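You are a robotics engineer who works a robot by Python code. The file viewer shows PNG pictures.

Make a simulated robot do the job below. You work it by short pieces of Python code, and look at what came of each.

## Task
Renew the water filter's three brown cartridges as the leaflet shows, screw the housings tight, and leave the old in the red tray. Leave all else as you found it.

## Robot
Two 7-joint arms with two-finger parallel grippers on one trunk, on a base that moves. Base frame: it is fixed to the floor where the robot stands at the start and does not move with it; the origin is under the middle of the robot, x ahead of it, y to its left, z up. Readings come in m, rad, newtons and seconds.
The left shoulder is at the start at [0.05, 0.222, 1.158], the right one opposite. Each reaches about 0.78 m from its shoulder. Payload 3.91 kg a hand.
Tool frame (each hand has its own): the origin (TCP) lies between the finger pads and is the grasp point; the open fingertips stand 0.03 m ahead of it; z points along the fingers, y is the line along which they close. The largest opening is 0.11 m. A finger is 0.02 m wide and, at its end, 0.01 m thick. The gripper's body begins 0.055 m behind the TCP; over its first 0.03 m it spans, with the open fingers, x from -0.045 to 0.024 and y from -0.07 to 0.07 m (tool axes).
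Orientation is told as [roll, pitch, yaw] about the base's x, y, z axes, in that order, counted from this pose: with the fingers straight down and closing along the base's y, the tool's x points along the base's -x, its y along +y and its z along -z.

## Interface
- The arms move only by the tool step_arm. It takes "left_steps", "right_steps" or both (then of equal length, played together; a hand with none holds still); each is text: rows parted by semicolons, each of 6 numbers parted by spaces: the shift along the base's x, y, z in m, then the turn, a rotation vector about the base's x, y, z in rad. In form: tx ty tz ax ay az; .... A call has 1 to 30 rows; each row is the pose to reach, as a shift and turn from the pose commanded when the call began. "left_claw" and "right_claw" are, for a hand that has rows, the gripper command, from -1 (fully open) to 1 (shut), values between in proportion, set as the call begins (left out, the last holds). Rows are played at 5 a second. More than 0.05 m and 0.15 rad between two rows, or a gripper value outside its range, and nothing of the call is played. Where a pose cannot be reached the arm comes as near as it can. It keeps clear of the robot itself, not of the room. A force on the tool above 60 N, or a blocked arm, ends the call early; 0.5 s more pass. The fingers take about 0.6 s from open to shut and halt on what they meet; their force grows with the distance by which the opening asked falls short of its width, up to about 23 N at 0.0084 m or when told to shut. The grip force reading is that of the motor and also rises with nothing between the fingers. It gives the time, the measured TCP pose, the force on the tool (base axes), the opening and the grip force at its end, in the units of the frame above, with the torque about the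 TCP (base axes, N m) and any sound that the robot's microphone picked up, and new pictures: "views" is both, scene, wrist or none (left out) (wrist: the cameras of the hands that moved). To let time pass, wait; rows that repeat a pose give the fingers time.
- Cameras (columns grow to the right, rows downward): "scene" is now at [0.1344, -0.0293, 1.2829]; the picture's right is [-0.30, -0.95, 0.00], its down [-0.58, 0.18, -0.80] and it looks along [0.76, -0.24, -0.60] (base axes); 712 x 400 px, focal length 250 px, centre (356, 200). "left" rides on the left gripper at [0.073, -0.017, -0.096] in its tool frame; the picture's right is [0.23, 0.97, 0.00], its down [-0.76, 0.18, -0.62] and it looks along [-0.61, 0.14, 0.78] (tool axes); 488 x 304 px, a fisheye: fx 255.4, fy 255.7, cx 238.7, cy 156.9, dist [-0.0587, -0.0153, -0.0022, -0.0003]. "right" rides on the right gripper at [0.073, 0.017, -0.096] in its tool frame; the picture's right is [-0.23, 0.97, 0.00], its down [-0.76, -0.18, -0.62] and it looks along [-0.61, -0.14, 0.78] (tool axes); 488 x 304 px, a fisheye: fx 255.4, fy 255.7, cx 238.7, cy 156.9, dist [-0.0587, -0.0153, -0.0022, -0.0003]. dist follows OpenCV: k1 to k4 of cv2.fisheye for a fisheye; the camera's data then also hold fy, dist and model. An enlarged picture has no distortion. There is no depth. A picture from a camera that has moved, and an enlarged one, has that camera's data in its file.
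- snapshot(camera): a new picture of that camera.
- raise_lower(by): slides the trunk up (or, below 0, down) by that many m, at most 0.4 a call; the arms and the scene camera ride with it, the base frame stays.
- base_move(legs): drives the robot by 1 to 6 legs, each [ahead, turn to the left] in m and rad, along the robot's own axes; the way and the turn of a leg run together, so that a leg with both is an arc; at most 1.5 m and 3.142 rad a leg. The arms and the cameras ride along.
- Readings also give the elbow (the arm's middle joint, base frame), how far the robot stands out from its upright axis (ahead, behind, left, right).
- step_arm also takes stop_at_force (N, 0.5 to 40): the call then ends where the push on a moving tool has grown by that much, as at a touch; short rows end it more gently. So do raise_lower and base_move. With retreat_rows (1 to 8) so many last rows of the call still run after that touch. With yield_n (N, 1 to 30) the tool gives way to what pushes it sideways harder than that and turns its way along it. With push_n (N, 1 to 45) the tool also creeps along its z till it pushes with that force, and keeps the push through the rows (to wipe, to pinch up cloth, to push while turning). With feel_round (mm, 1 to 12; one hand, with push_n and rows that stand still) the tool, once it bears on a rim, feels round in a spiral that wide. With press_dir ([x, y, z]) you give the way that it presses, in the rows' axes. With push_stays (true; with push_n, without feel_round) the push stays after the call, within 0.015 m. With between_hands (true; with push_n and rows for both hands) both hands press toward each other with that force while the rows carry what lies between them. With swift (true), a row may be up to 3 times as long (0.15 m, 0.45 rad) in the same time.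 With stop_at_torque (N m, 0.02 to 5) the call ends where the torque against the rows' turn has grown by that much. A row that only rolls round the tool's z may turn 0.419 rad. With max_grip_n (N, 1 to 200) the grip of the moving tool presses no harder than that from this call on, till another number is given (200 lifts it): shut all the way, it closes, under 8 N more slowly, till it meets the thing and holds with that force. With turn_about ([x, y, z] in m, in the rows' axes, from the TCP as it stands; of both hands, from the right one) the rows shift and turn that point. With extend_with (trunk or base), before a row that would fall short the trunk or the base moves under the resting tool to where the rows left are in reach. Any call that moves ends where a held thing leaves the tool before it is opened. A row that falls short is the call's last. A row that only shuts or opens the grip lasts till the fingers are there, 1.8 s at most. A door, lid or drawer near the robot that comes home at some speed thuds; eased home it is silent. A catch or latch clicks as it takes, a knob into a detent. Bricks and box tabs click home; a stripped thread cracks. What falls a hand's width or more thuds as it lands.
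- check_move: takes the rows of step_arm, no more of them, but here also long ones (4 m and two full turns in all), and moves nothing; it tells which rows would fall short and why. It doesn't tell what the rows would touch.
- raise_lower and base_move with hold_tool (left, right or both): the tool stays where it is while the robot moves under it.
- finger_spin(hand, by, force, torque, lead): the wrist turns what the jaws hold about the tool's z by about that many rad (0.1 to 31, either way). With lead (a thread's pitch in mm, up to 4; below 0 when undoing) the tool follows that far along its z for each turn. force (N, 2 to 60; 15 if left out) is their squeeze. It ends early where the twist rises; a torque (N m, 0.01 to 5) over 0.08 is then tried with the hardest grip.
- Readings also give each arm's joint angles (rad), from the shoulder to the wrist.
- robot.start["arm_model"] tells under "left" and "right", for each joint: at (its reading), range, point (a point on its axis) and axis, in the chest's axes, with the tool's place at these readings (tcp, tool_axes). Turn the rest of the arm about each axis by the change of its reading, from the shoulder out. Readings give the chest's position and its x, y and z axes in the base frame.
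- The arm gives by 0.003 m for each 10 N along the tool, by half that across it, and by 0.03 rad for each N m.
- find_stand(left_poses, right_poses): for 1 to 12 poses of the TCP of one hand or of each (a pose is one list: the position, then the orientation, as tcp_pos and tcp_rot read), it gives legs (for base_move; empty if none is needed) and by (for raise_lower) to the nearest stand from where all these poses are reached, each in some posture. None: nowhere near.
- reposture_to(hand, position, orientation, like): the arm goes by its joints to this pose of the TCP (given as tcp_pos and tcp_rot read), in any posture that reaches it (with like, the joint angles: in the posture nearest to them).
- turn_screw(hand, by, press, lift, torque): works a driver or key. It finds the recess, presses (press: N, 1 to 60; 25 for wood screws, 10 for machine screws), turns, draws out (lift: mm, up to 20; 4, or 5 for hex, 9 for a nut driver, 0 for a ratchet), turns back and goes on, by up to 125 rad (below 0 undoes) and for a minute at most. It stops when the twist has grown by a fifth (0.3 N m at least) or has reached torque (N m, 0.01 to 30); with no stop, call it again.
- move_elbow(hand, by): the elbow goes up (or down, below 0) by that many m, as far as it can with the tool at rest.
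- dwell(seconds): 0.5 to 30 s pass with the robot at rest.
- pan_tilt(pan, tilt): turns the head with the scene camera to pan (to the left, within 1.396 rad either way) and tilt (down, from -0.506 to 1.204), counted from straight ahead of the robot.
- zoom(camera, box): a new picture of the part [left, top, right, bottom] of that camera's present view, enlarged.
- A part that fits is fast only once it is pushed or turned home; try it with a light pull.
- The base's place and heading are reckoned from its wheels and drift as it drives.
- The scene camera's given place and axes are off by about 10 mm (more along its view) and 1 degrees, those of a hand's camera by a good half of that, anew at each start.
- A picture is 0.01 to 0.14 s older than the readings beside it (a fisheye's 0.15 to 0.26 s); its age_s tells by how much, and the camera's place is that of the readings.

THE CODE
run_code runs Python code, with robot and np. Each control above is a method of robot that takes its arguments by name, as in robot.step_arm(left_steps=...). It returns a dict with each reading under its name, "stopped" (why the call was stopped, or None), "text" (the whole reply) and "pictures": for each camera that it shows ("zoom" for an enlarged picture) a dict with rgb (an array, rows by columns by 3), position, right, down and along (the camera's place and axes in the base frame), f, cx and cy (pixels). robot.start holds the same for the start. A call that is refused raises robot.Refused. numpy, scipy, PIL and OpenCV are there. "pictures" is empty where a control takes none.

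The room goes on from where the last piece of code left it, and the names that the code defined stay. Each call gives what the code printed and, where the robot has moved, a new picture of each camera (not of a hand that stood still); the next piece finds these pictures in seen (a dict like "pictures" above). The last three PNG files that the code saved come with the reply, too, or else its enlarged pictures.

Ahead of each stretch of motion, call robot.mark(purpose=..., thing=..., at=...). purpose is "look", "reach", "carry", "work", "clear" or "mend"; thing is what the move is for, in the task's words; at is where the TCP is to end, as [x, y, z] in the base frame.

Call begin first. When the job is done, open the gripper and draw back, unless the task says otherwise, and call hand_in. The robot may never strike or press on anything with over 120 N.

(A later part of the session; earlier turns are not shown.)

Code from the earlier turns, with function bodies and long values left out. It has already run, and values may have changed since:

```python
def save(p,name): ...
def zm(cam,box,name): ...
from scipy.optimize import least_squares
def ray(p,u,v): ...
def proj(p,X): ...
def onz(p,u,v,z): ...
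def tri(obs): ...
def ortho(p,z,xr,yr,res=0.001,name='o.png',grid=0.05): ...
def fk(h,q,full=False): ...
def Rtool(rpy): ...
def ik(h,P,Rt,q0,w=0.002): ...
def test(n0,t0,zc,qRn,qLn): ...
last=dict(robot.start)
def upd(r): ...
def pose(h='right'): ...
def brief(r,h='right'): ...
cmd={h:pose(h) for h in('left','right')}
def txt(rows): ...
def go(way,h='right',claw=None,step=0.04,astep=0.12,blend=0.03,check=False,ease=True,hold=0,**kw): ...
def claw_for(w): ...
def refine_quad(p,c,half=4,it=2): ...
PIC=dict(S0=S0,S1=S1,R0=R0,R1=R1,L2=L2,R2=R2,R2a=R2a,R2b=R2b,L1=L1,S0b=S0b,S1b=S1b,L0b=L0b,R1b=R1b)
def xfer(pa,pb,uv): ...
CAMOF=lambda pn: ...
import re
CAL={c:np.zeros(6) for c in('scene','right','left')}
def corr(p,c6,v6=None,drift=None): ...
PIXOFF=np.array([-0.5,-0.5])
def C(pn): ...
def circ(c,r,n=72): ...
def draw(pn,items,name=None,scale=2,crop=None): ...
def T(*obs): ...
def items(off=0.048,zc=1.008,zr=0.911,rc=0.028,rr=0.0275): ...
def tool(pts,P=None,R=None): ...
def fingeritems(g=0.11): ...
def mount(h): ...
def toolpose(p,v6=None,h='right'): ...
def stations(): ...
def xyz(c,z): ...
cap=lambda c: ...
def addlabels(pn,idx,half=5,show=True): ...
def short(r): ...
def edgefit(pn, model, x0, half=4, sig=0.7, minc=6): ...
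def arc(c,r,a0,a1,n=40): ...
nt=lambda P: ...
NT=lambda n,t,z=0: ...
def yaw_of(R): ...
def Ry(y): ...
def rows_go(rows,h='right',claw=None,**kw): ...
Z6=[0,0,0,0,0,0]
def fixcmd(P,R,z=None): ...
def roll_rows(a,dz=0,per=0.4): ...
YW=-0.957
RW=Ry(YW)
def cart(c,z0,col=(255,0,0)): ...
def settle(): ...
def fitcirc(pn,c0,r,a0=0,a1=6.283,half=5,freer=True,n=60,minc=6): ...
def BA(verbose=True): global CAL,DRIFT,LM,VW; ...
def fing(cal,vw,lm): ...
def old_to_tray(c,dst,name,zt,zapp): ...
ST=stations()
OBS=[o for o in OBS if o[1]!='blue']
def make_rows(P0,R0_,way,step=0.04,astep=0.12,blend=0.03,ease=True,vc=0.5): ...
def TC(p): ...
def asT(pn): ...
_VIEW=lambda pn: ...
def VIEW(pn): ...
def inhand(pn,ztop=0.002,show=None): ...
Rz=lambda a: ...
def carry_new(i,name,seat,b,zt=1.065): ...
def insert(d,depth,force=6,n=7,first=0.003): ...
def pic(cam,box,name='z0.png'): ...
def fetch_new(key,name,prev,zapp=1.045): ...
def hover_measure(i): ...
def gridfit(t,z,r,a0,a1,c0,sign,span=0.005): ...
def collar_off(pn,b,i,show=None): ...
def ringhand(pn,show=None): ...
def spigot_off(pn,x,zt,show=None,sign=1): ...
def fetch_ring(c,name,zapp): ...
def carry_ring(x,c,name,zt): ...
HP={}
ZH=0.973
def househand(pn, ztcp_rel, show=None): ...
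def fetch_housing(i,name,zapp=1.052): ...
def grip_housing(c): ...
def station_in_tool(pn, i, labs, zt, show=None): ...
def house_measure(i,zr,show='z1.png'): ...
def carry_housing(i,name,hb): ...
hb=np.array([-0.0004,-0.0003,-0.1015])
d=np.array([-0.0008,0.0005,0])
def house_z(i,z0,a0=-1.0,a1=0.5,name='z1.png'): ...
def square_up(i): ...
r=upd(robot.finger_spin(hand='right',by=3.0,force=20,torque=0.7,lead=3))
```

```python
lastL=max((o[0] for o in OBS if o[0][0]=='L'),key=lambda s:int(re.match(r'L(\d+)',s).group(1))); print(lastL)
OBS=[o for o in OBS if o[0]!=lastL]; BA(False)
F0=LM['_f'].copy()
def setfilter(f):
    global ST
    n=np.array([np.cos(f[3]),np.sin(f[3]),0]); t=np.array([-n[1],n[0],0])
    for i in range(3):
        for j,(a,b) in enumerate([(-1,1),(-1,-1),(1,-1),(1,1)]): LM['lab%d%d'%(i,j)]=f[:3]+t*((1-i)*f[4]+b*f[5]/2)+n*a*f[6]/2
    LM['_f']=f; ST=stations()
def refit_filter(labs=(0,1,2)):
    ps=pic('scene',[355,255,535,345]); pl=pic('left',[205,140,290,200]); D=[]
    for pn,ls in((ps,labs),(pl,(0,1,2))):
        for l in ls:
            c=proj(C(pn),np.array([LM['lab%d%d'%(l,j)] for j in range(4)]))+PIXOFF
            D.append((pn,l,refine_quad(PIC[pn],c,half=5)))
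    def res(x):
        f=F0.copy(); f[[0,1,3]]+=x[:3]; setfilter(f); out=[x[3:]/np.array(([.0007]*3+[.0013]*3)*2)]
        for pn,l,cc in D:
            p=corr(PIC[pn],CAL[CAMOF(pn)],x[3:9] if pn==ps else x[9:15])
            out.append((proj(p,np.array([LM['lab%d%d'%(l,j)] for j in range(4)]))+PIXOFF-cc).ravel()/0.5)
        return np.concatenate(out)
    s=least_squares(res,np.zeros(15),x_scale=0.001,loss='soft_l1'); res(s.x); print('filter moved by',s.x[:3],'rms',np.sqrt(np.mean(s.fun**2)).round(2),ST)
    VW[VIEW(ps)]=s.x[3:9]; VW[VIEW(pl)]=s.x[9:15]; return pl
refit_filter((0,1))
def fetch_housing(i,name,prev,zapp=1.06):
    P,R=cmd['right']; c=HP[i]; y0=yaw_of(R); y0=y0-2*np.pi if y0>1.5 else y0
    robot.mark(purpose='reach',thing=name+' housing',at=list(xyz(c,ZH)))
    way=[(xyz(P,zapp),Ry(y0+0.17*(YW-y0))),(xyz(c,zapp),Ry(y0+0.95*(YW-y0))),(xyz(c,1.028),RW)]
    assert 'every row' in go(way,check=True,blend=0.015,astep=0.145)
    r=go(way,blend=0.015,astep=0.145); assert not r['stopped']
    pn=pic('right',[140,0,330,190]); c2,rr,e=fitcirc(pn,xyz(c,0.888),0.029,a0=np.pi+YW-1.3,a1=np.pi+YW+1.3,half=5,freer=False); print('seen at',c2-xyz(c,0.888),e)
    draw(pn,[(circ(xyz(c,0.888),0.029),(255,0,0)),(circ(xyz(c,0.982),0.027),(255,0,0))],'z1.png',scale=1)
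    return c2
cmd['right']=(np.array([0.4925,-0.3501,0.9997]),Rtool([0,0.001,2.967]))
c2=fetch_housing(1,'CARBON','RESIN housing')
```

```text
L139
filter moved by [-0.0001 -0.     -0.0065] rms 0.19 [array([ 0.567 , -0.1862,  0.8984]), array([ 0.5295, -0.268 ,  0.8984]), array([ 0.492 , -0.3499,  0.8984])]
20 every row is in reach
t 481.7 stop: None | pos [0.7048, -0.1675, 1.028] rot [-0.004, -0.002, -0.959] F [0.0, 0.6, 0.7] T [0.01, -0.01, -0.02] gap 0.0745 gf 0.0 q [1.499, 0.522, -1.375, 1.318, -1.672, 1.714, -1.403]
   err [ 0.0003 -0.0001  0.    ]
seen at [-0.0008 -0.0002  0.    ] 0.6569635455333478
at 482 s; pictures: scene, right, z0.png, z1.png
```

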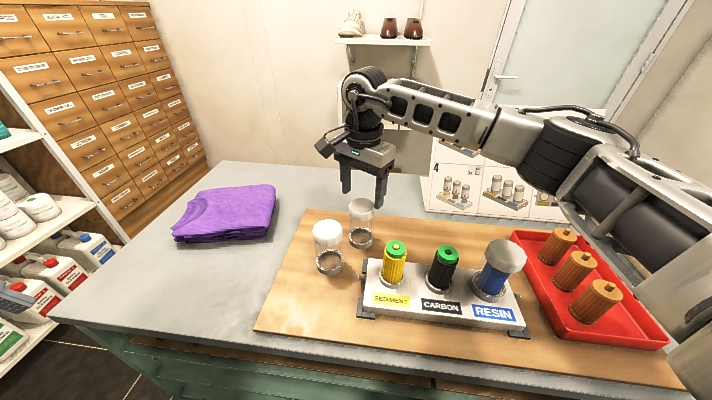

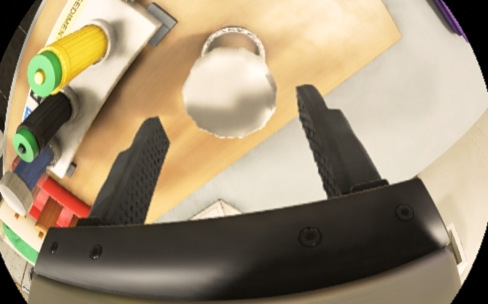

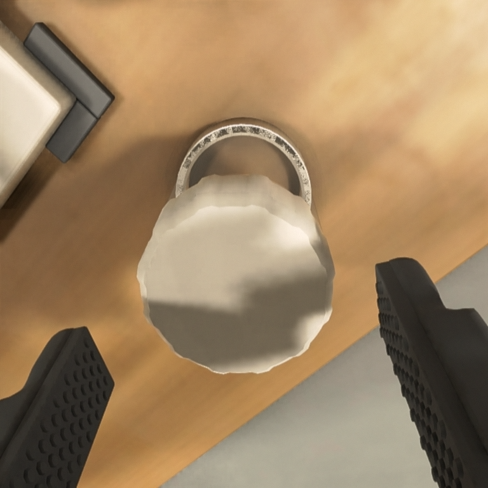

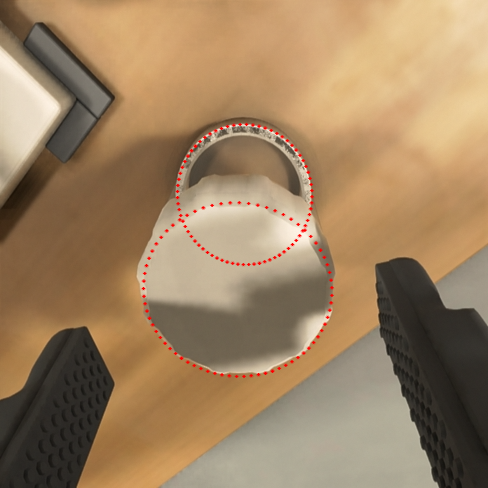

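```python
def grip_housing(c):
    r=go([(xyz(c,ZH),RW)],step=0.03); assert not r['stopped']
    r=rows_go([Z6],claw=1); assert abs(r['right_finger_gap']-0.0585)<0.002
    pn=pic('right',[170,10,300,140]); zt=(toolpose(PIC[pn])[0][2]+last['right_tcp_pos'][2]+cmd['right'][0][2])/3
    t=asT(pn); zr=0.872-zt
    y,e=edgefit(t,lambda y:arc([y[0],y[1],zr+0.016],0.0252,np.pi-1.2,np.pi+1.2,50),gridfit(t,zr+0.016,0.0252,np.pi-1.2,np.pi+1.2,[0,0],1,span=0.004),half=2.5)
    print('inner top',y,e,'zr',zr)
    draw(t,[(circ([y[0],y[1],zr+0.016],0.029),(0,255,0)),(circ([y[0],y[1],zr+0.016],0.0252),(0,255,255))],'z3.png')
    return np.r_[y,zr],e
hb,e=grip_housing(HP[1]+[-0.0006,0,0])
if e<0.5 and np.hypot(*hb[:2])<0.002:
    carry_housing(1,'CARBON',hb)
    d=house_measure(1,hb[2])
```

```text
t 483.0 stop: None | pos [0.7038, -0.1677, 0.9752] rot [-0.003, -0.002, -0.959] F [0.3, 1.0, 0.0] T [0.02, 0.0, 0.0] gap 0.0745 gf 0.0 q [1.412, 0.524, -1.412, 1.316, -1.726, 1.614, -1.407]
   err [-0.0001 -0.0003  0.0022]
t 483.9 stop: None | pos [0.7039, -0.1679, 0.975] rot [-0.001, -0.002, -0.959] F [0.9, 0.2, -0.3] T [-0.01, 0.01, 0.0] gap 0.0582 gf 22.7 q [1.412, 0.524, -1.412, 1.316, -1.726, 1.614, -1.407]
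   err [-0.     -0.0005  0.002 ] ['right_mean force: [-0.16, -0.29, 0.02]']
inner top [-0.0009  0.    ] 0.13604847438236914 zr -0.10208574928732206
13 every row is in reach
t 487.0 stop: None | pos [0.5292, -0.2697, 1.1013] rot [-0.004, -0.002, -0.963] F [0.4, -0.3, 0.1] T [0.02, -0.02, -0.01] gap 0.0582 gf 22.9 q [1.744, 1.166, -1.435, 2.105, -1.358, 1.792, -1.215]
   err [-0.0008 -0.0009  0.0002]
t 488.3 stop: None | pos [0.5271, -0.269, 1.0185] rot [-0.004, -0.002, -0.96] F [0.2, 0.7, -0.9] T [0.0, 0.01, 0.01] gap 0.0582 gf 23.0 q [1.597, 1.199, -1.566, 2.161, -1.548, 1.593, -1.222]
   err [-0.0029 -0.0002  0.0004]
station in tool [-0.0007  0.0013 -0.1199  0.0001  0.0001  0.0006] rms 0.2
housing [-0.0009  0.    ] 0.55 shift [0.0012 0.0006 0.    ] | by readings [0.002  0.0004 0.    ]
at 488 s; pictures: scene, right, z0.png, z2.png, z1.png
```

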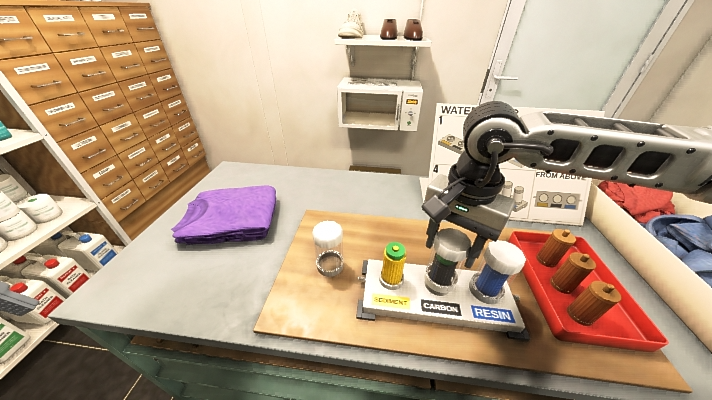

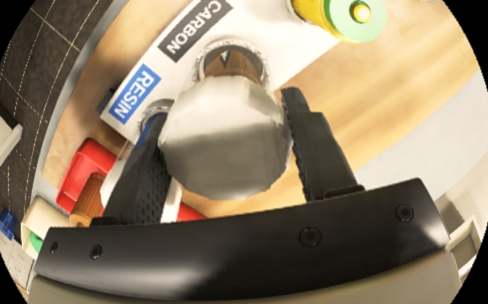

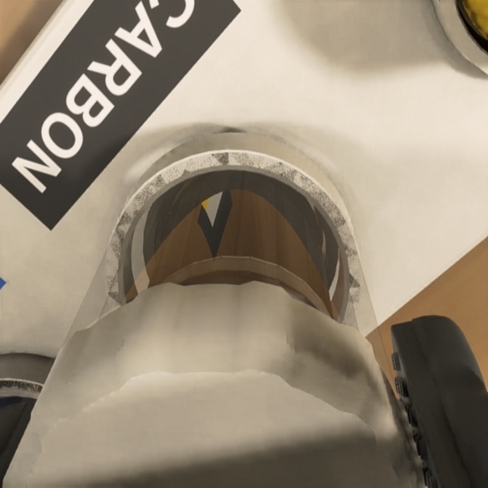

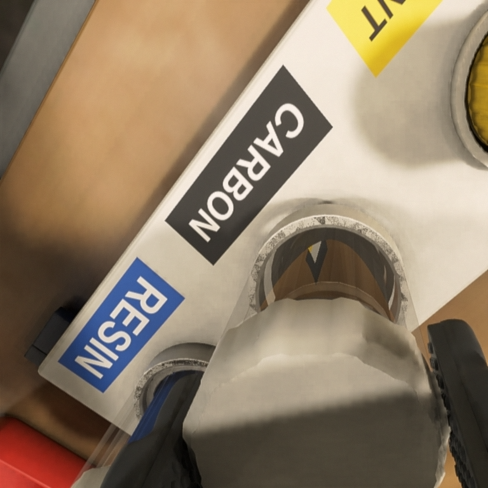

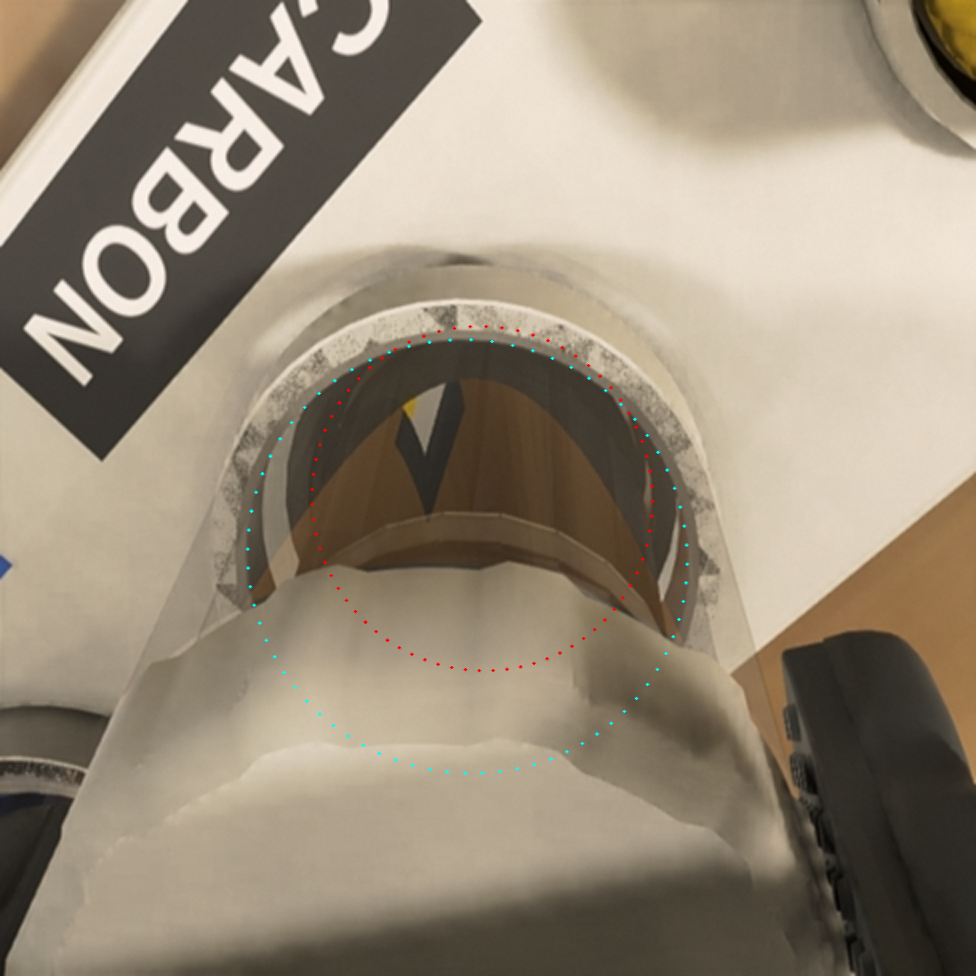

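```python
def house_z(i,z0,a0=-1.0,a1=0.5,name='z1.png'):
    pl=pic('left',[212,135,297,220]); D=[]
    for l in(0,1):
        X=np.array([LM['lab%d%d'%(l,j)] for j in range(4)]); D.append((X,refine_quad(PIC[pl],proj(C(pl),X)+PIXOFF,half=5)))
    s=least_squares(lambda v:np.r_[np.concatenate([(proj(corr(PIC[pl],CAL['left'],v),X)+PIXOFF-c).ravel()/0.5 for X,c in D]),v/np.array([.0007]*3+[.0013]*3)],np.zeros(6),x_scale=0.001)
    VW[VIEW(pl)]=s.x
    aL=np.arctan2(*(C(pl)['position']-ST[i])[1::-1])
    z,e=edgefit(pl,lambda x:arc(xyz(ST[i],x[0]),0.029,aL+a0,aL+a1),[z0],half=4)
    draw(pl,[(circ(xyz(ST[i],z[0]),0.029),(255,0,0))],name); print('housing lower edge z',z,e); return z[0]
d=np.array([0.0013,0.0006,0])
robot.mark(purpose='work',thing='CARBON housing (set on its neck and screw tight)',at=list(xyz(cmd['right'][0]+d,1.0)))
r=insert(d,0.014,force=4,n=7,first=0.002)
print('bottom z',last['right_tcp_pos'][2]+hb[2])
z=house_z(1,0.9066,name='z2.png')
if r['stopped'] and abs(z-0.9068)<0.001:
    r=upd(robot.finger_spin(hand='right',by=18.3,force=20,lead=3)); short(r)
    house_z(1,0.8985)
```

```text
time: 490.0
right_tcp_pos: [0.531, -0.2665, 1.012]
right_tcp_rot: [-0.004, -0.002, -0.96]
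right_force: [0.6, 0.7, 0.1]
right_wrist_torque: [0.01, 0.04, -0.02]
right_finger_gap: 0.0582
right_finger_force: 23.3
right_joint angles: [1.58, 1.189, -1.571, 2.149, -1.564, 1.58, -1.223]
right joints allow a turn about the tool's z of: [4.189, -1.745]
stopped in row 6 (right hand): the force on the tool changed by as much as was asked; the commanded pose now lies on the row's line, as far along as the tool got
bottom z 0.909914250712678
housing lower edge z [0.9096] 0.8926028840619853
at 490 s; pictures: scene, right, z0.png, z2.png
```

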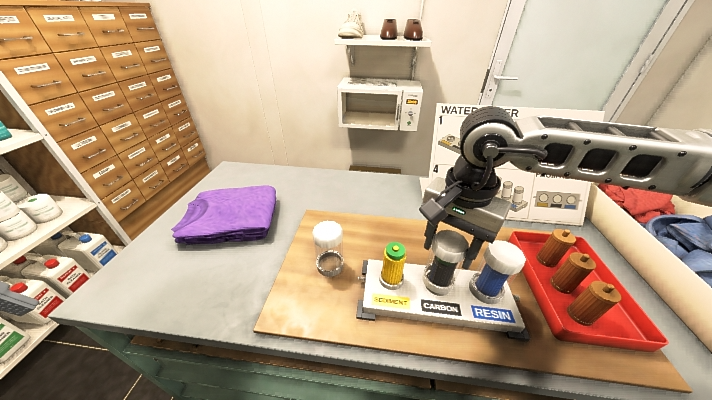

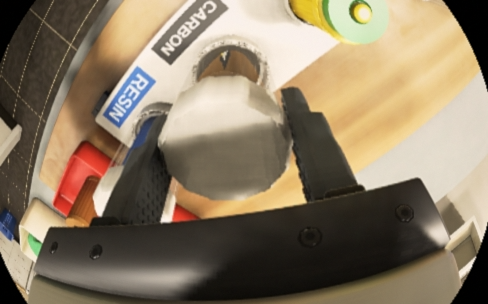

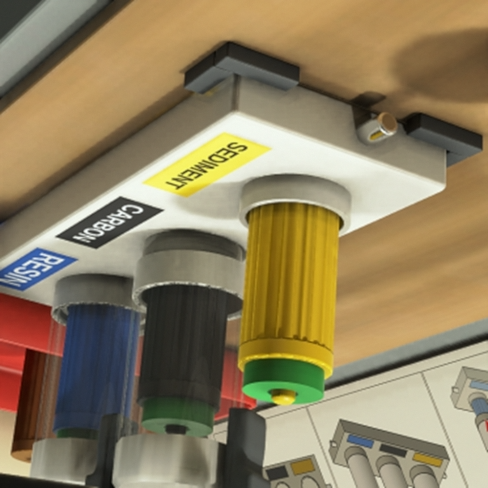

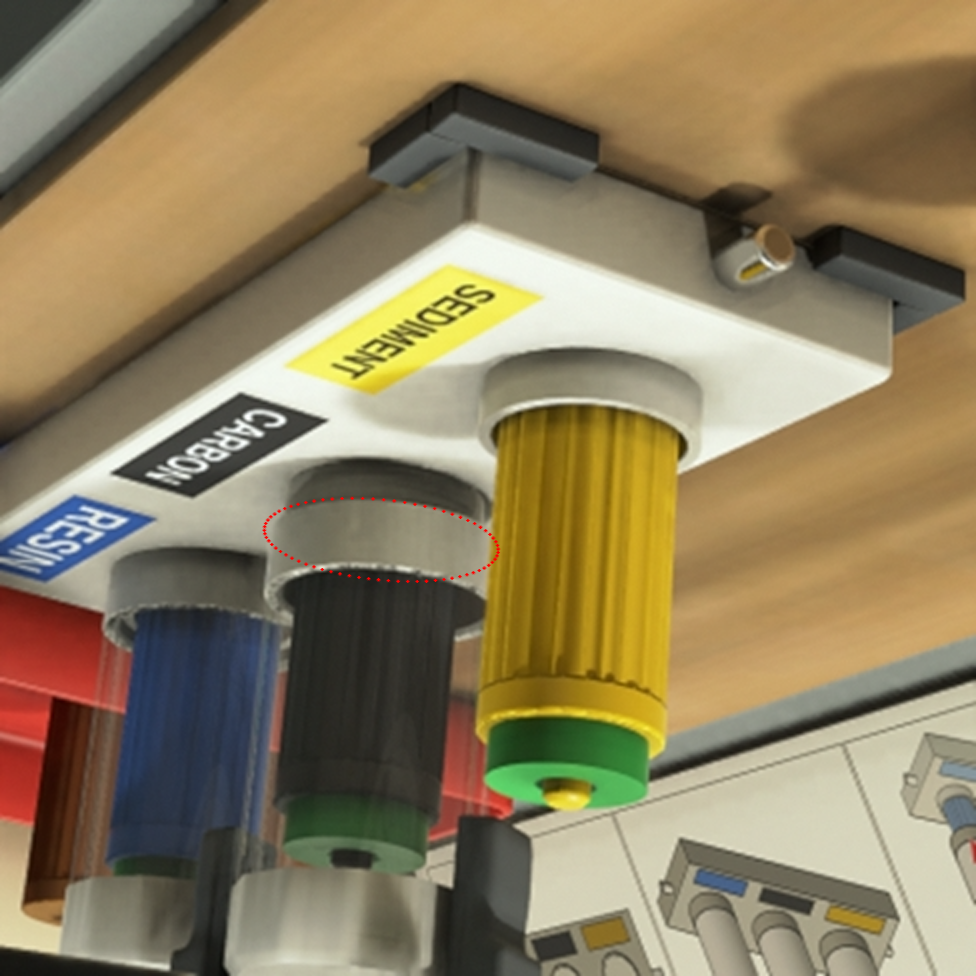

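```python
d=house_measure(1,hb[2])
```

```text
station in tool [-0.0017 -0.0018 -0.113  -0.0001  0.0001  0.0005] rms 0.27
housing [-0.0008 -0.    ] 0.44 shift [-0.0019 -0.0003  0.    ] | by readings [-0.0018 -0.0012  0.    ]
at 490 s; pictures: z0.png, z2.png, z1.png
```

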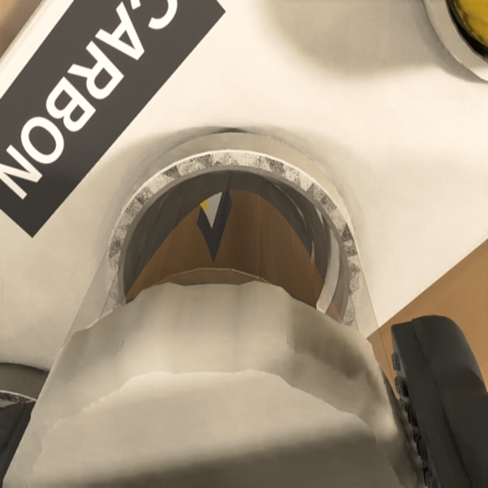

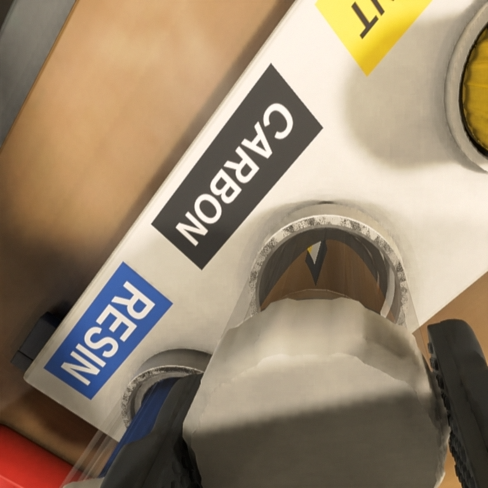

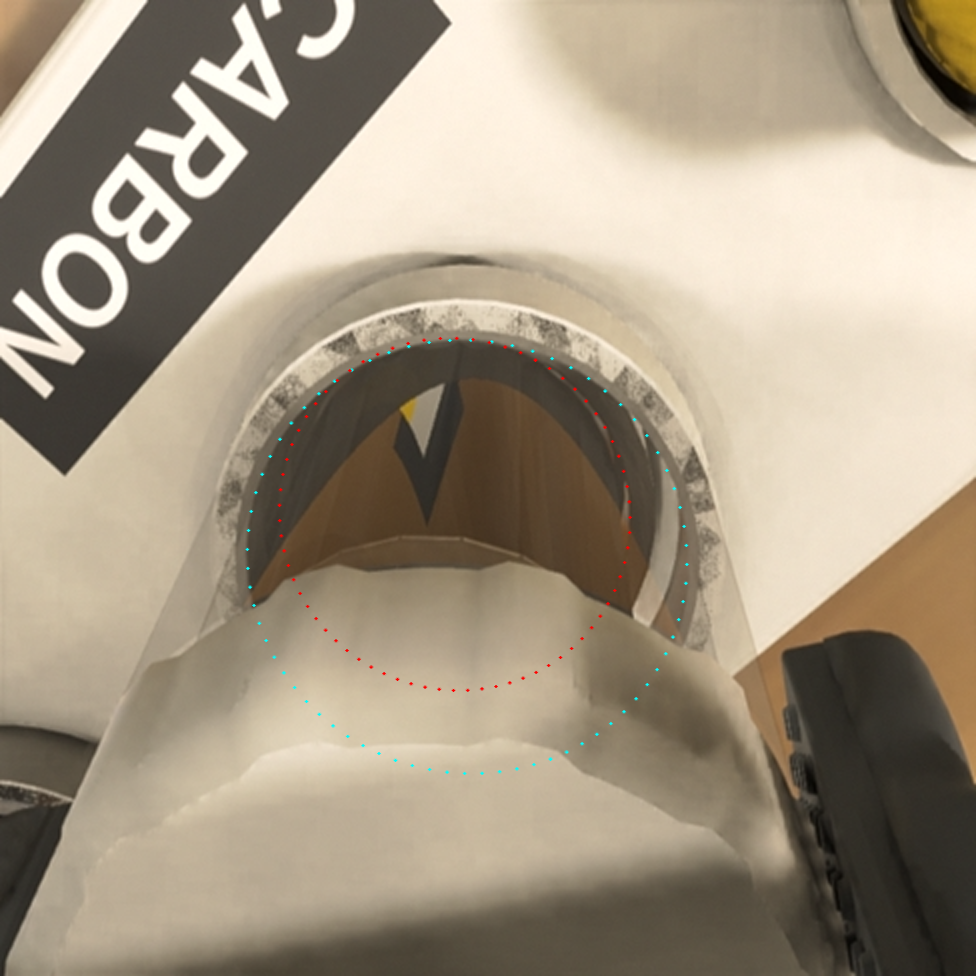

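```python
robot.mark(purpose='mend',thing='CARBON housing (centre it on its neck)',at=list(xyz(ST[1],1.009)))
r=rows_go([[-0.0008,-0.0001,0.0008,0,0,0],[-0.0018,-0.0003,0.0008,0,0,0],[-0.0018,-0.0003,0.0008,0,0,0]])
d=house_measure(1,hb[2])
if np.linalg.norm(d)<0.0008:
    r=insert(d*0.5,0.008,force=4,n=5,first=0.0015)
    print('bottom z',last['right_tcp_pos'][2]+hb[2])
    z=house_z(1,0.9066,name='z2.png')
```

```text
t 490.6 stop: None | pos [0.5299, -0.2677, 1.0125] rot [-0.004, -0.002, -0.96] F [0.8, 0.3, -0.7] T [0.01, 0.02, 0.01] gap 0.0582 gf 23.0 q [1.581, 1.196, -1.569, 2.157, -1.562, 1.583, -1.222]
   err [ 0.0004  0.0008 -0.0003] []
station in tool [-0.0014 -0.0002 -0.1138 -0.0002  0.0002  0.0005] rms 0.36
housing [-0.0009  0.    ] 0.46 shift [-0.0005  0.0004  0.    ] | by readings [0.0003 0.0002 0.    ]
time: 492.0
right_tcp_pos: [0.5297, -0.2699, 1.0088]
right_tcp_rot: [0.001, -0.003, -0.961]
right_force: [-1.3, -0.1, -0.4]
right_wrist_torque: [0.07, -0.07, 0.01]
right_finger_gap: 0.0582
right_finger_force: 22.8
right_joint angles: [1.573, 1.199, -1.573, 2.159, -1.573, 1.571, -1.223]
right joints allow a turn about the tool's z of: [4.189, -1.745]
stopped in row 4 (right hand): the force on the tool changed by as much as was asked; the commanded pose now lies on the row's line, as far along as the tool got
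bottom z 0.9067142507126779
housing lower edge z [0.907] 0.22065980109102634
at 492 s; pictures: scene, z1.png, z0.png, z2.png
```

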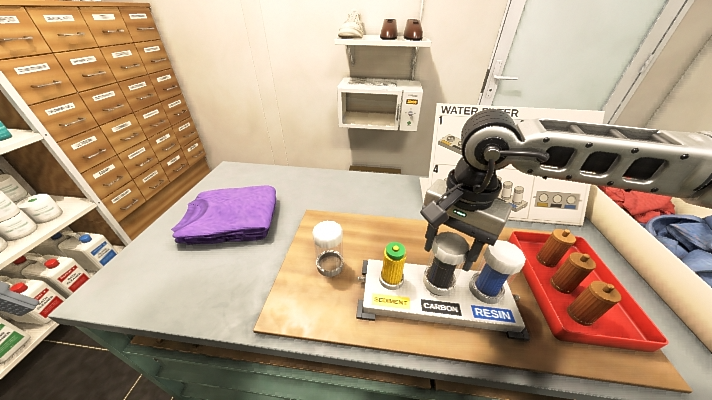

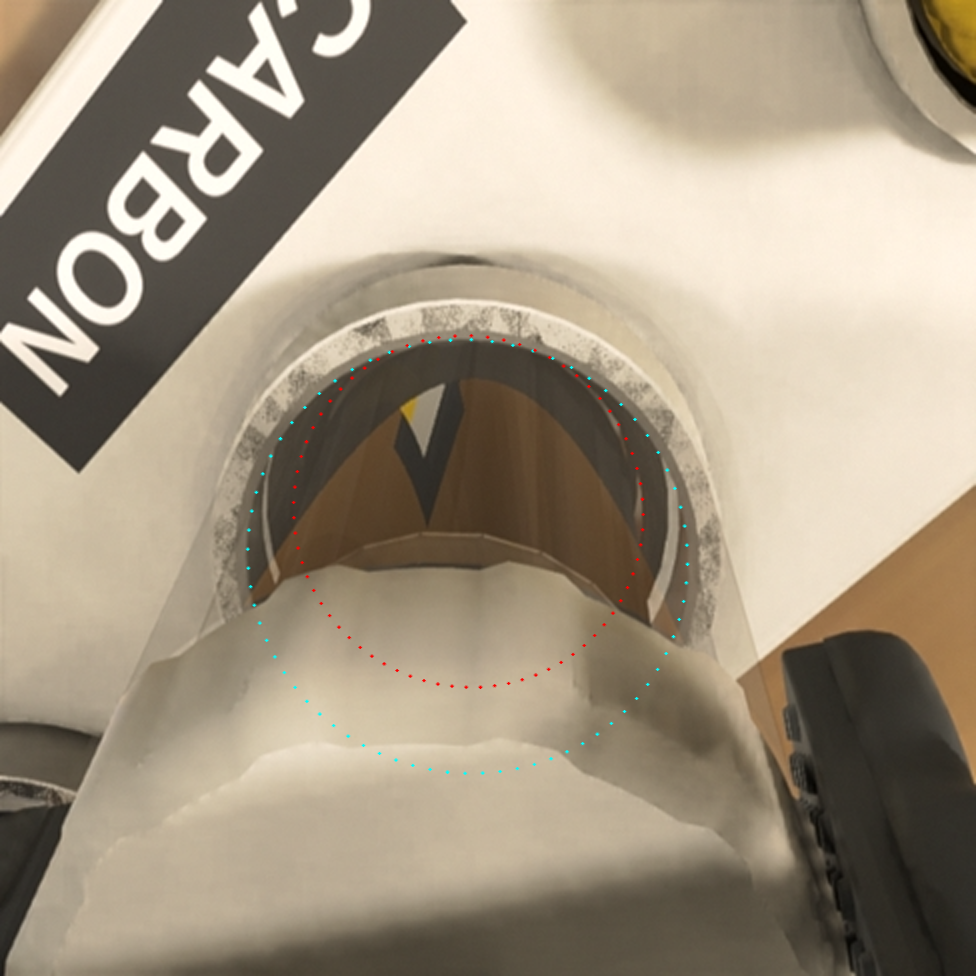

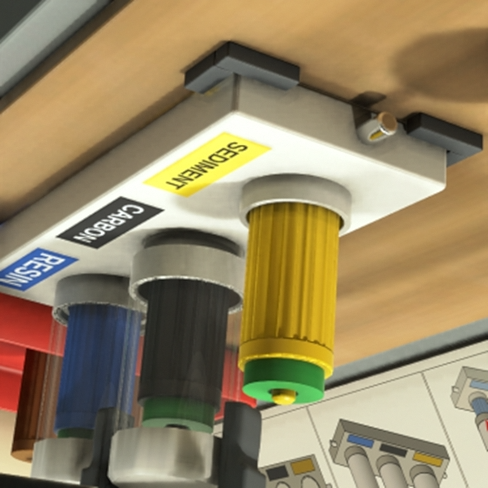

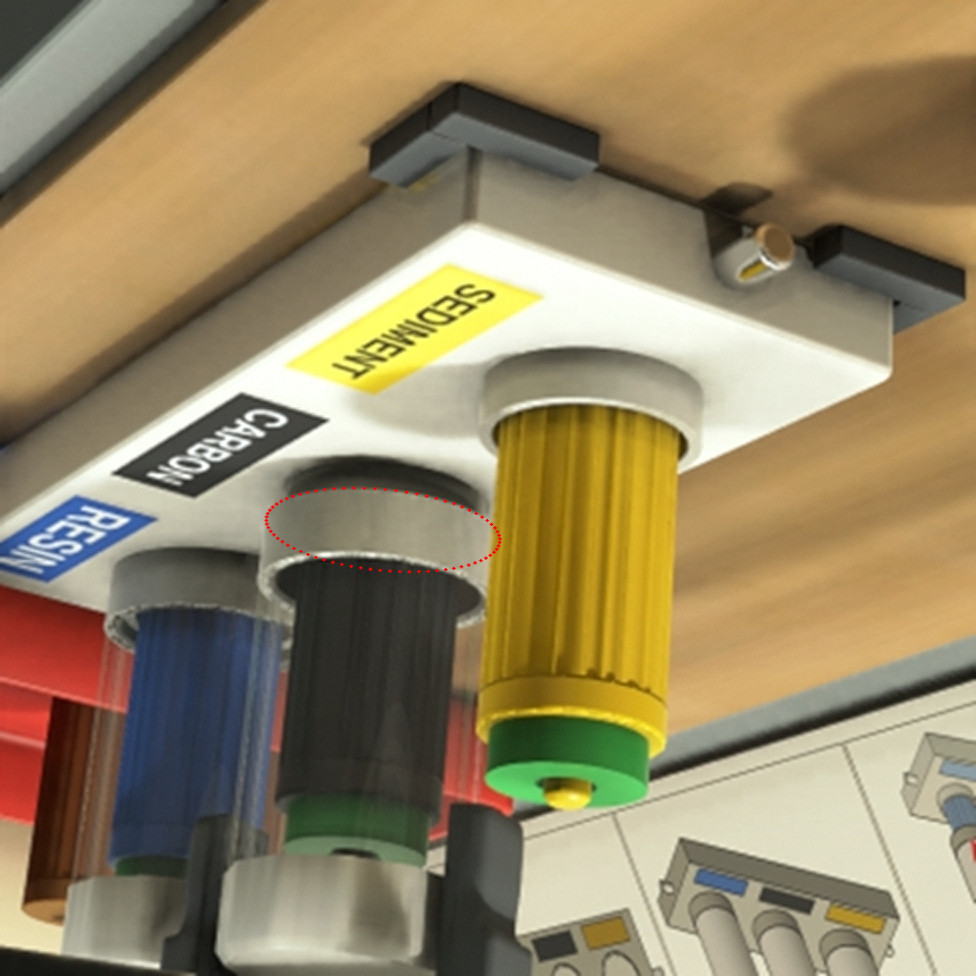

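```python
def screw_home(i,name):
    robot.mark(purpose='work',thing=name+' housing (screw tight)',at=list(xyz(ST[i],1.0)))
    r=upd(robot.finger_spin(hand='right',by=18.3,force=20,lead=3)); short(r)
    z=house_z(i,0.8985,name='z2.png')
    if r['stopped'] or z>0.9: print('NOT AS EXPECTED'); return
    if np.hypot(*last['right_tcp_rot'][:2])>0.012 or np.linalg.norm((pose()[0]-ST[i])[:2])>0.003: square_up(i)
    r=upd(robot.finger_spin(hand='right',by=3.0,force=20,torque=0.7,lead=3)); short(r)
    house_z(i,0.898)
screw_home(1,'CARBON')
```

```text
time: 547.6
right_tcp_pos: [0.5295, -0.269, 1.0005]
right_tcp_rot: [0.001, -0.003, 2.724]
right_force: [0.7, -0.7, -0.5]
right_mean force: [-0.17, 0.18, 0.0]
right_wrist_torque: [0.01, 0.03, 0.03]
right_finger_gap: 0.073
right_finger_force: 0.1
right_joint angles: [0.899, 1.089, -0.82, 2.155, -1.744, 1.845, 1.344]
fingers rolled: 18.291
strokes: 7
housing lower edge z [0.8977] 0.5515701656674206
time: 558.5
right_tcp_pos: [0.5292, -0.269, 1.0003]
right_tcp_rot: [0.002, -0.004, 2.106]
right_force: [-0.2, 0.0, -0.3]
right_mean force: [0.18, 0.15, 0.23]
right_wrist_torque: [0.01, 0.0, 0.01]
right_finger_gap: 0.0737
right_finger_force: 0.1
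right_joint angles: [0.873, 1.079, -0.787, 2.155, -1.751, 1.859, 1.958]
fingers rolled: 0.367
strokes: 2
stopped: the twist at the wrist rose to the torque asked for
housing lower edge z [0.8979] 0.27772285649391587
at 559 s; pictures: scene, right, z2.png, z0.png, z1.png
```

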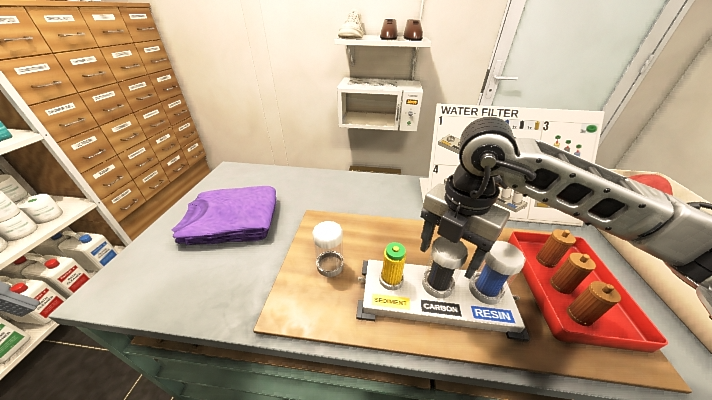

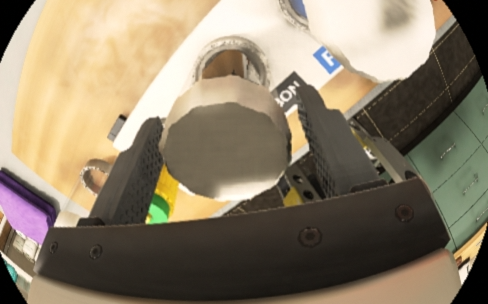

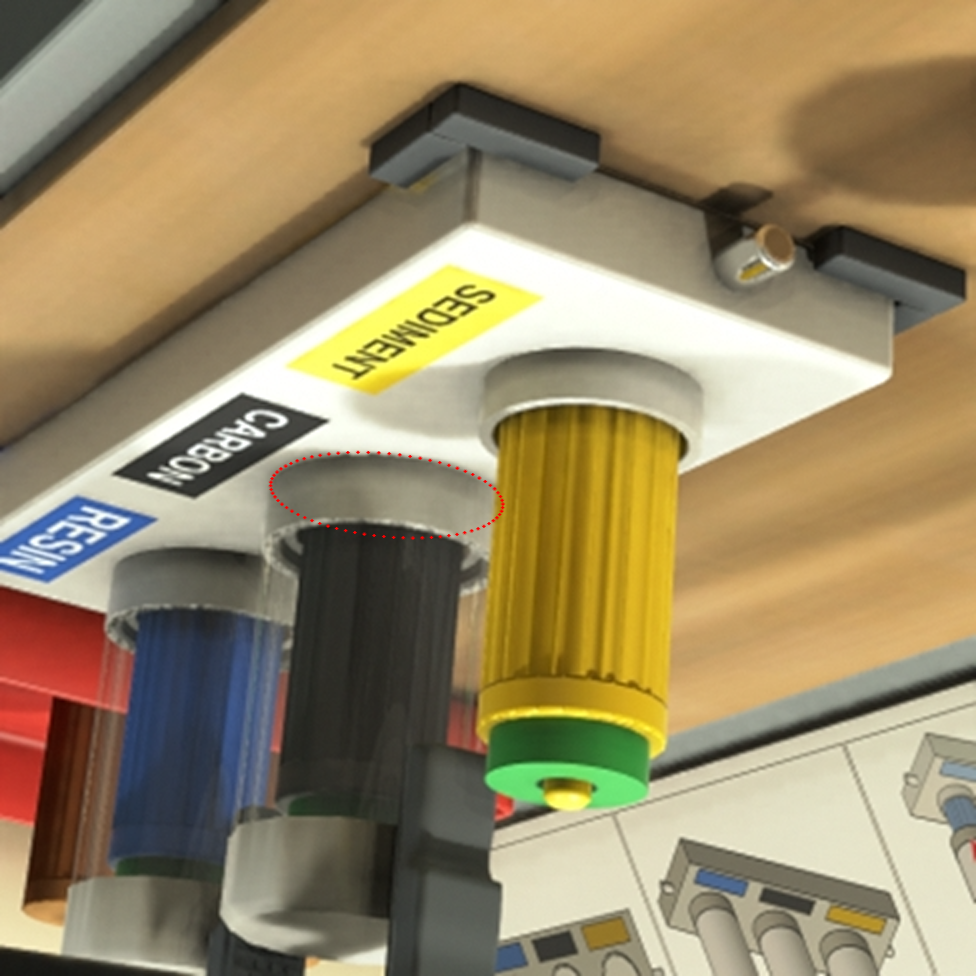

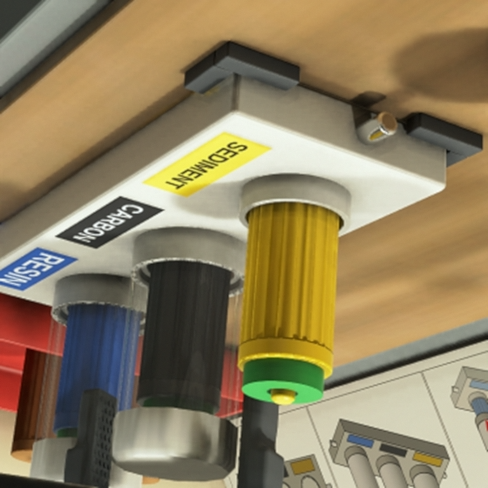

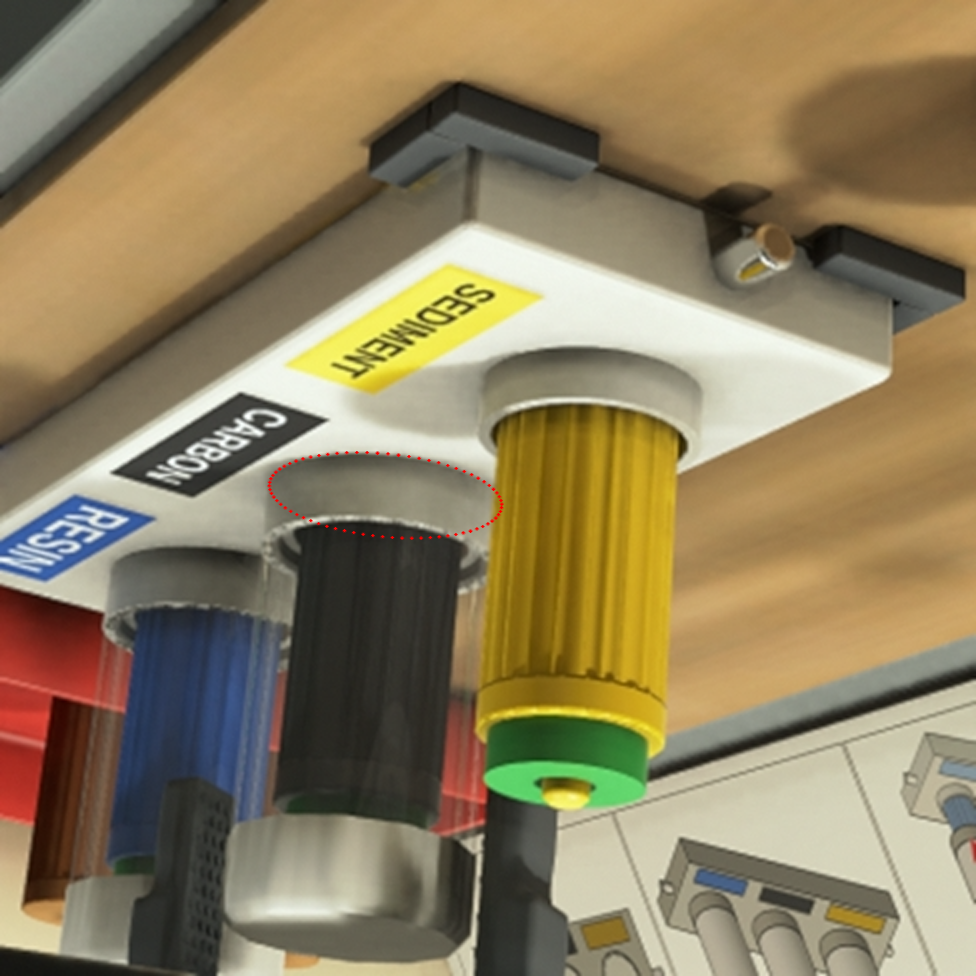

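```python
refit_filter((0,))
cmd['right']=(np.array([0.5293,-0.2688,1.0003]),Rtool([0.0015,-0.0035,2.106]))
c2=fetch_housing(0,'SEDIMENT','CARBON housing')
```

```text
filter moved by [-0.0002 -0.0001 -0.0069] rms 0.18 [array([ 0.5669, -0.1864,  0.8984]), array([ 0.5293, -0.2682,  0.8984]), array([ 0.4918, -0.35  ,  0.8984])]
26 right hand would fall short: row 25, 26 (row 25: joint 3, 7 at its end (1 is at the shoulder); short by 0.005 m and 1.833 rad; another posture of the arm reaches the last pose; with extend_with the robot looks for a place from which the rows are in reach)
Traceback (most recent call last):
  File "code80", line 4, in <module>
    c2=fetch_housing(0,'SEDIMENT','CARBON housing')
  File "code74", line 30, in fetch_housing
    assert 'every row' in go(way,check=True,blend=0.015,astep=0.145)
           ^^^^^^^^^^^^^^^^^^^^^^^^^^^^^^^^^^^^^^^^^^^^^^^^^^^^^^^^^
AssertionError
at 559 s; pictures: scene, z0.png
```

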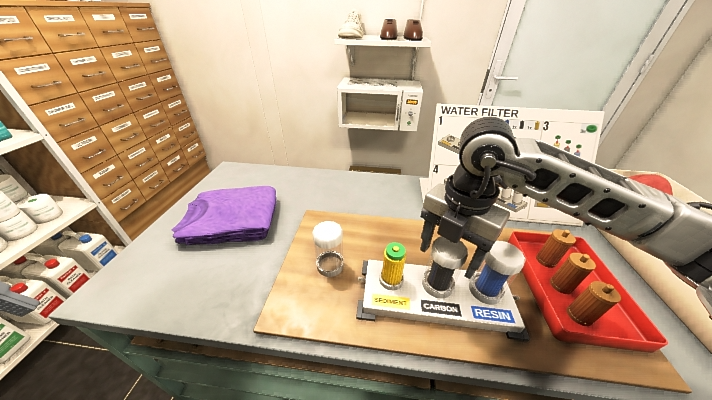

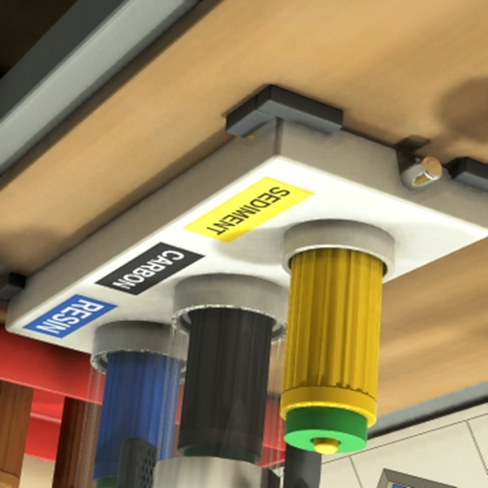

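```python
P,R=cmd['right']; c=HP[0]; y0=yaw_of(R)-2*np.pi; y1=-1.25
robot.mark(purpose='reach',thing='SEDIMENT housing',at=list(xyz(c,ZH)))
way=[(xyz(P,1.06),Ry(y0+0.2*(y1-y0))),(xyz(c,1.06),Ry(y0+0.92*(y1-y0))),(xyz(c,1.028),Ry(y1))]
assert 'every row' in go(way,check=True,blend=0.015,astep=0.145)
r=go(way,blend=0.015,astep=0.145); assert not r['stopped']
pn=pic('right',[140,0,330,190]); c2,rr,e=fitcirc(pn,xyz(c,0.888),0.029,a0=np.pi+y1-1.3,a1=np.pi+y1+1.3,half=5,freer=False); print('seen at',c2-xyz(c,0.888),e)
draw(pn,[(circ(xyz(c,0.888),0.029),(255,0,0)),(circ(xyz(c,0.982),0.027),(255,0,0))],'z1.png',scale=1);
```

```text
24 every row is in reach
t 563.7 stop: None | pos [0.6549, -0.0796, 1.028] rot [-0.003, 0.002, -1.251] F [-0.6, -0.2, 0.7] T [0.04, -0.06, -0.02] gap 0.0737 gf 0.1 q [1.501, 0.407, -1.414, 1.492, -1.641, 1.696, -0.819]
   err [0.0001 0.0009 0.    ]
seen at [0.0012 0.0009 0.    ] 0.7581119348711316
at 564 s; pictures: scene, right, z0.png, z1.png
```

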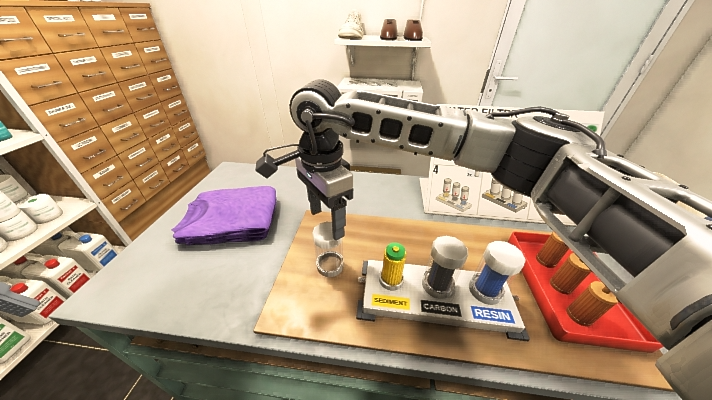

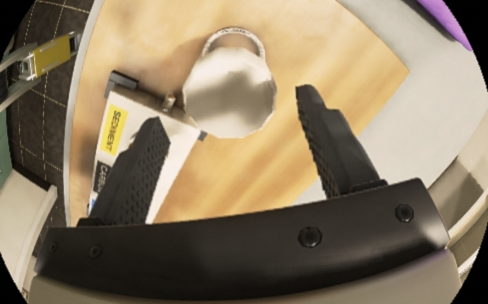

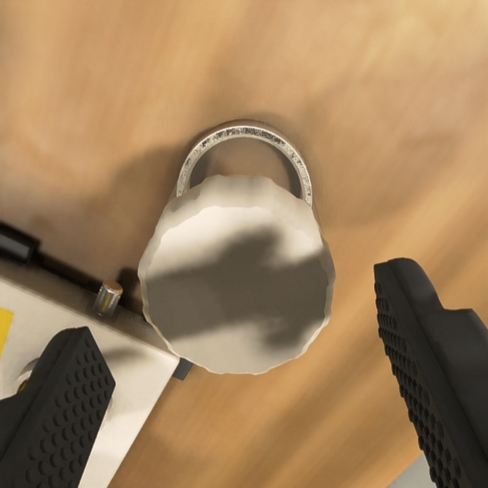

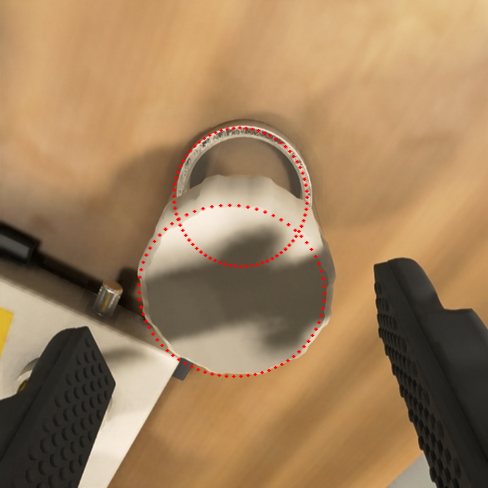

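```python
hb,e=grip_housing(HP[0]+[0.0004,0,0])
if e<0.5 and np.hypot(*hb[:2])<0.002:
    carry_housing(0,'SEDIMENT',hb)
    d=house_measure(0,hb[2])
```

```text
t 565.1 stop: None | pos [0.656, -0.0795, 0.9738] rot [-0.002, -0.003, -0.958] F [-0.7, 0.3, 0.0] T [0.01, 0.0, -0.03] gap 0.0737 gf 0.0 q [1.419, 0.407, -1.477, 1.484, -1.714, 1.595, -1.117]
   err [0.0008 0.001  0.0008]
t 566.1 stop: None | pos [0.6557, -0.0795, 0.974] rot [-0.004, -0.003, -0.958] F [0.3, -1.3, -0.1] T [0.0, -0.03, -0.02] gap 0.0583 gf 23.0 q [1.419, 0.405, -1.477, 1.484, -1.714, 1.597, -1.115]
   err [0.0005 0.001  0.001 ] ['right_mean force: [-0.01, -0.28, 0.15]']
inner top [-0.0004 -0.0002] 0.11274654607972455 zr -0.10101163398640389
12 every row is in reach
t 569.0 stop: None | pos [0.5677, -0.1866, 1.1003] rot [-0.004, -0.001, -0.958] F [-0.1, 0.6, -0.6] T [-0.02, -0.01, 0.02] gap 0.0583 gf 22.7 q [1.707, 0.848, -1.433, 1.96, -1.395, 1.761, -1.052]
   err [0.0004 0.     0.0003]
t 570.3 stop: None | pos [0.5674, -0.1857, 1.0159] rot [-0.004, -0.003, -0.958] F [0.0, 0.1, -0.3] T [0.02, -0.02, 0.03] gap 0.0583 gf 22.8 q [1.539, 0.871, -1.517, 2.005, -1.576, 1.611, -1.052]
   err [ 0.0001  0.0009 -0.0011]
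station in tool [-0.001  -0.0004 -0.1204  0.0015 -0.0004 -0.0004] rms 1.37
housing [-0.0004 -0.0002] 0.41 shift [-0.0005  0.0003  0.    ] | by readings [0.0001 0.     0.    ]
at 570 s; pictures: scene, right, z0.png, z2.png, z1.png
```

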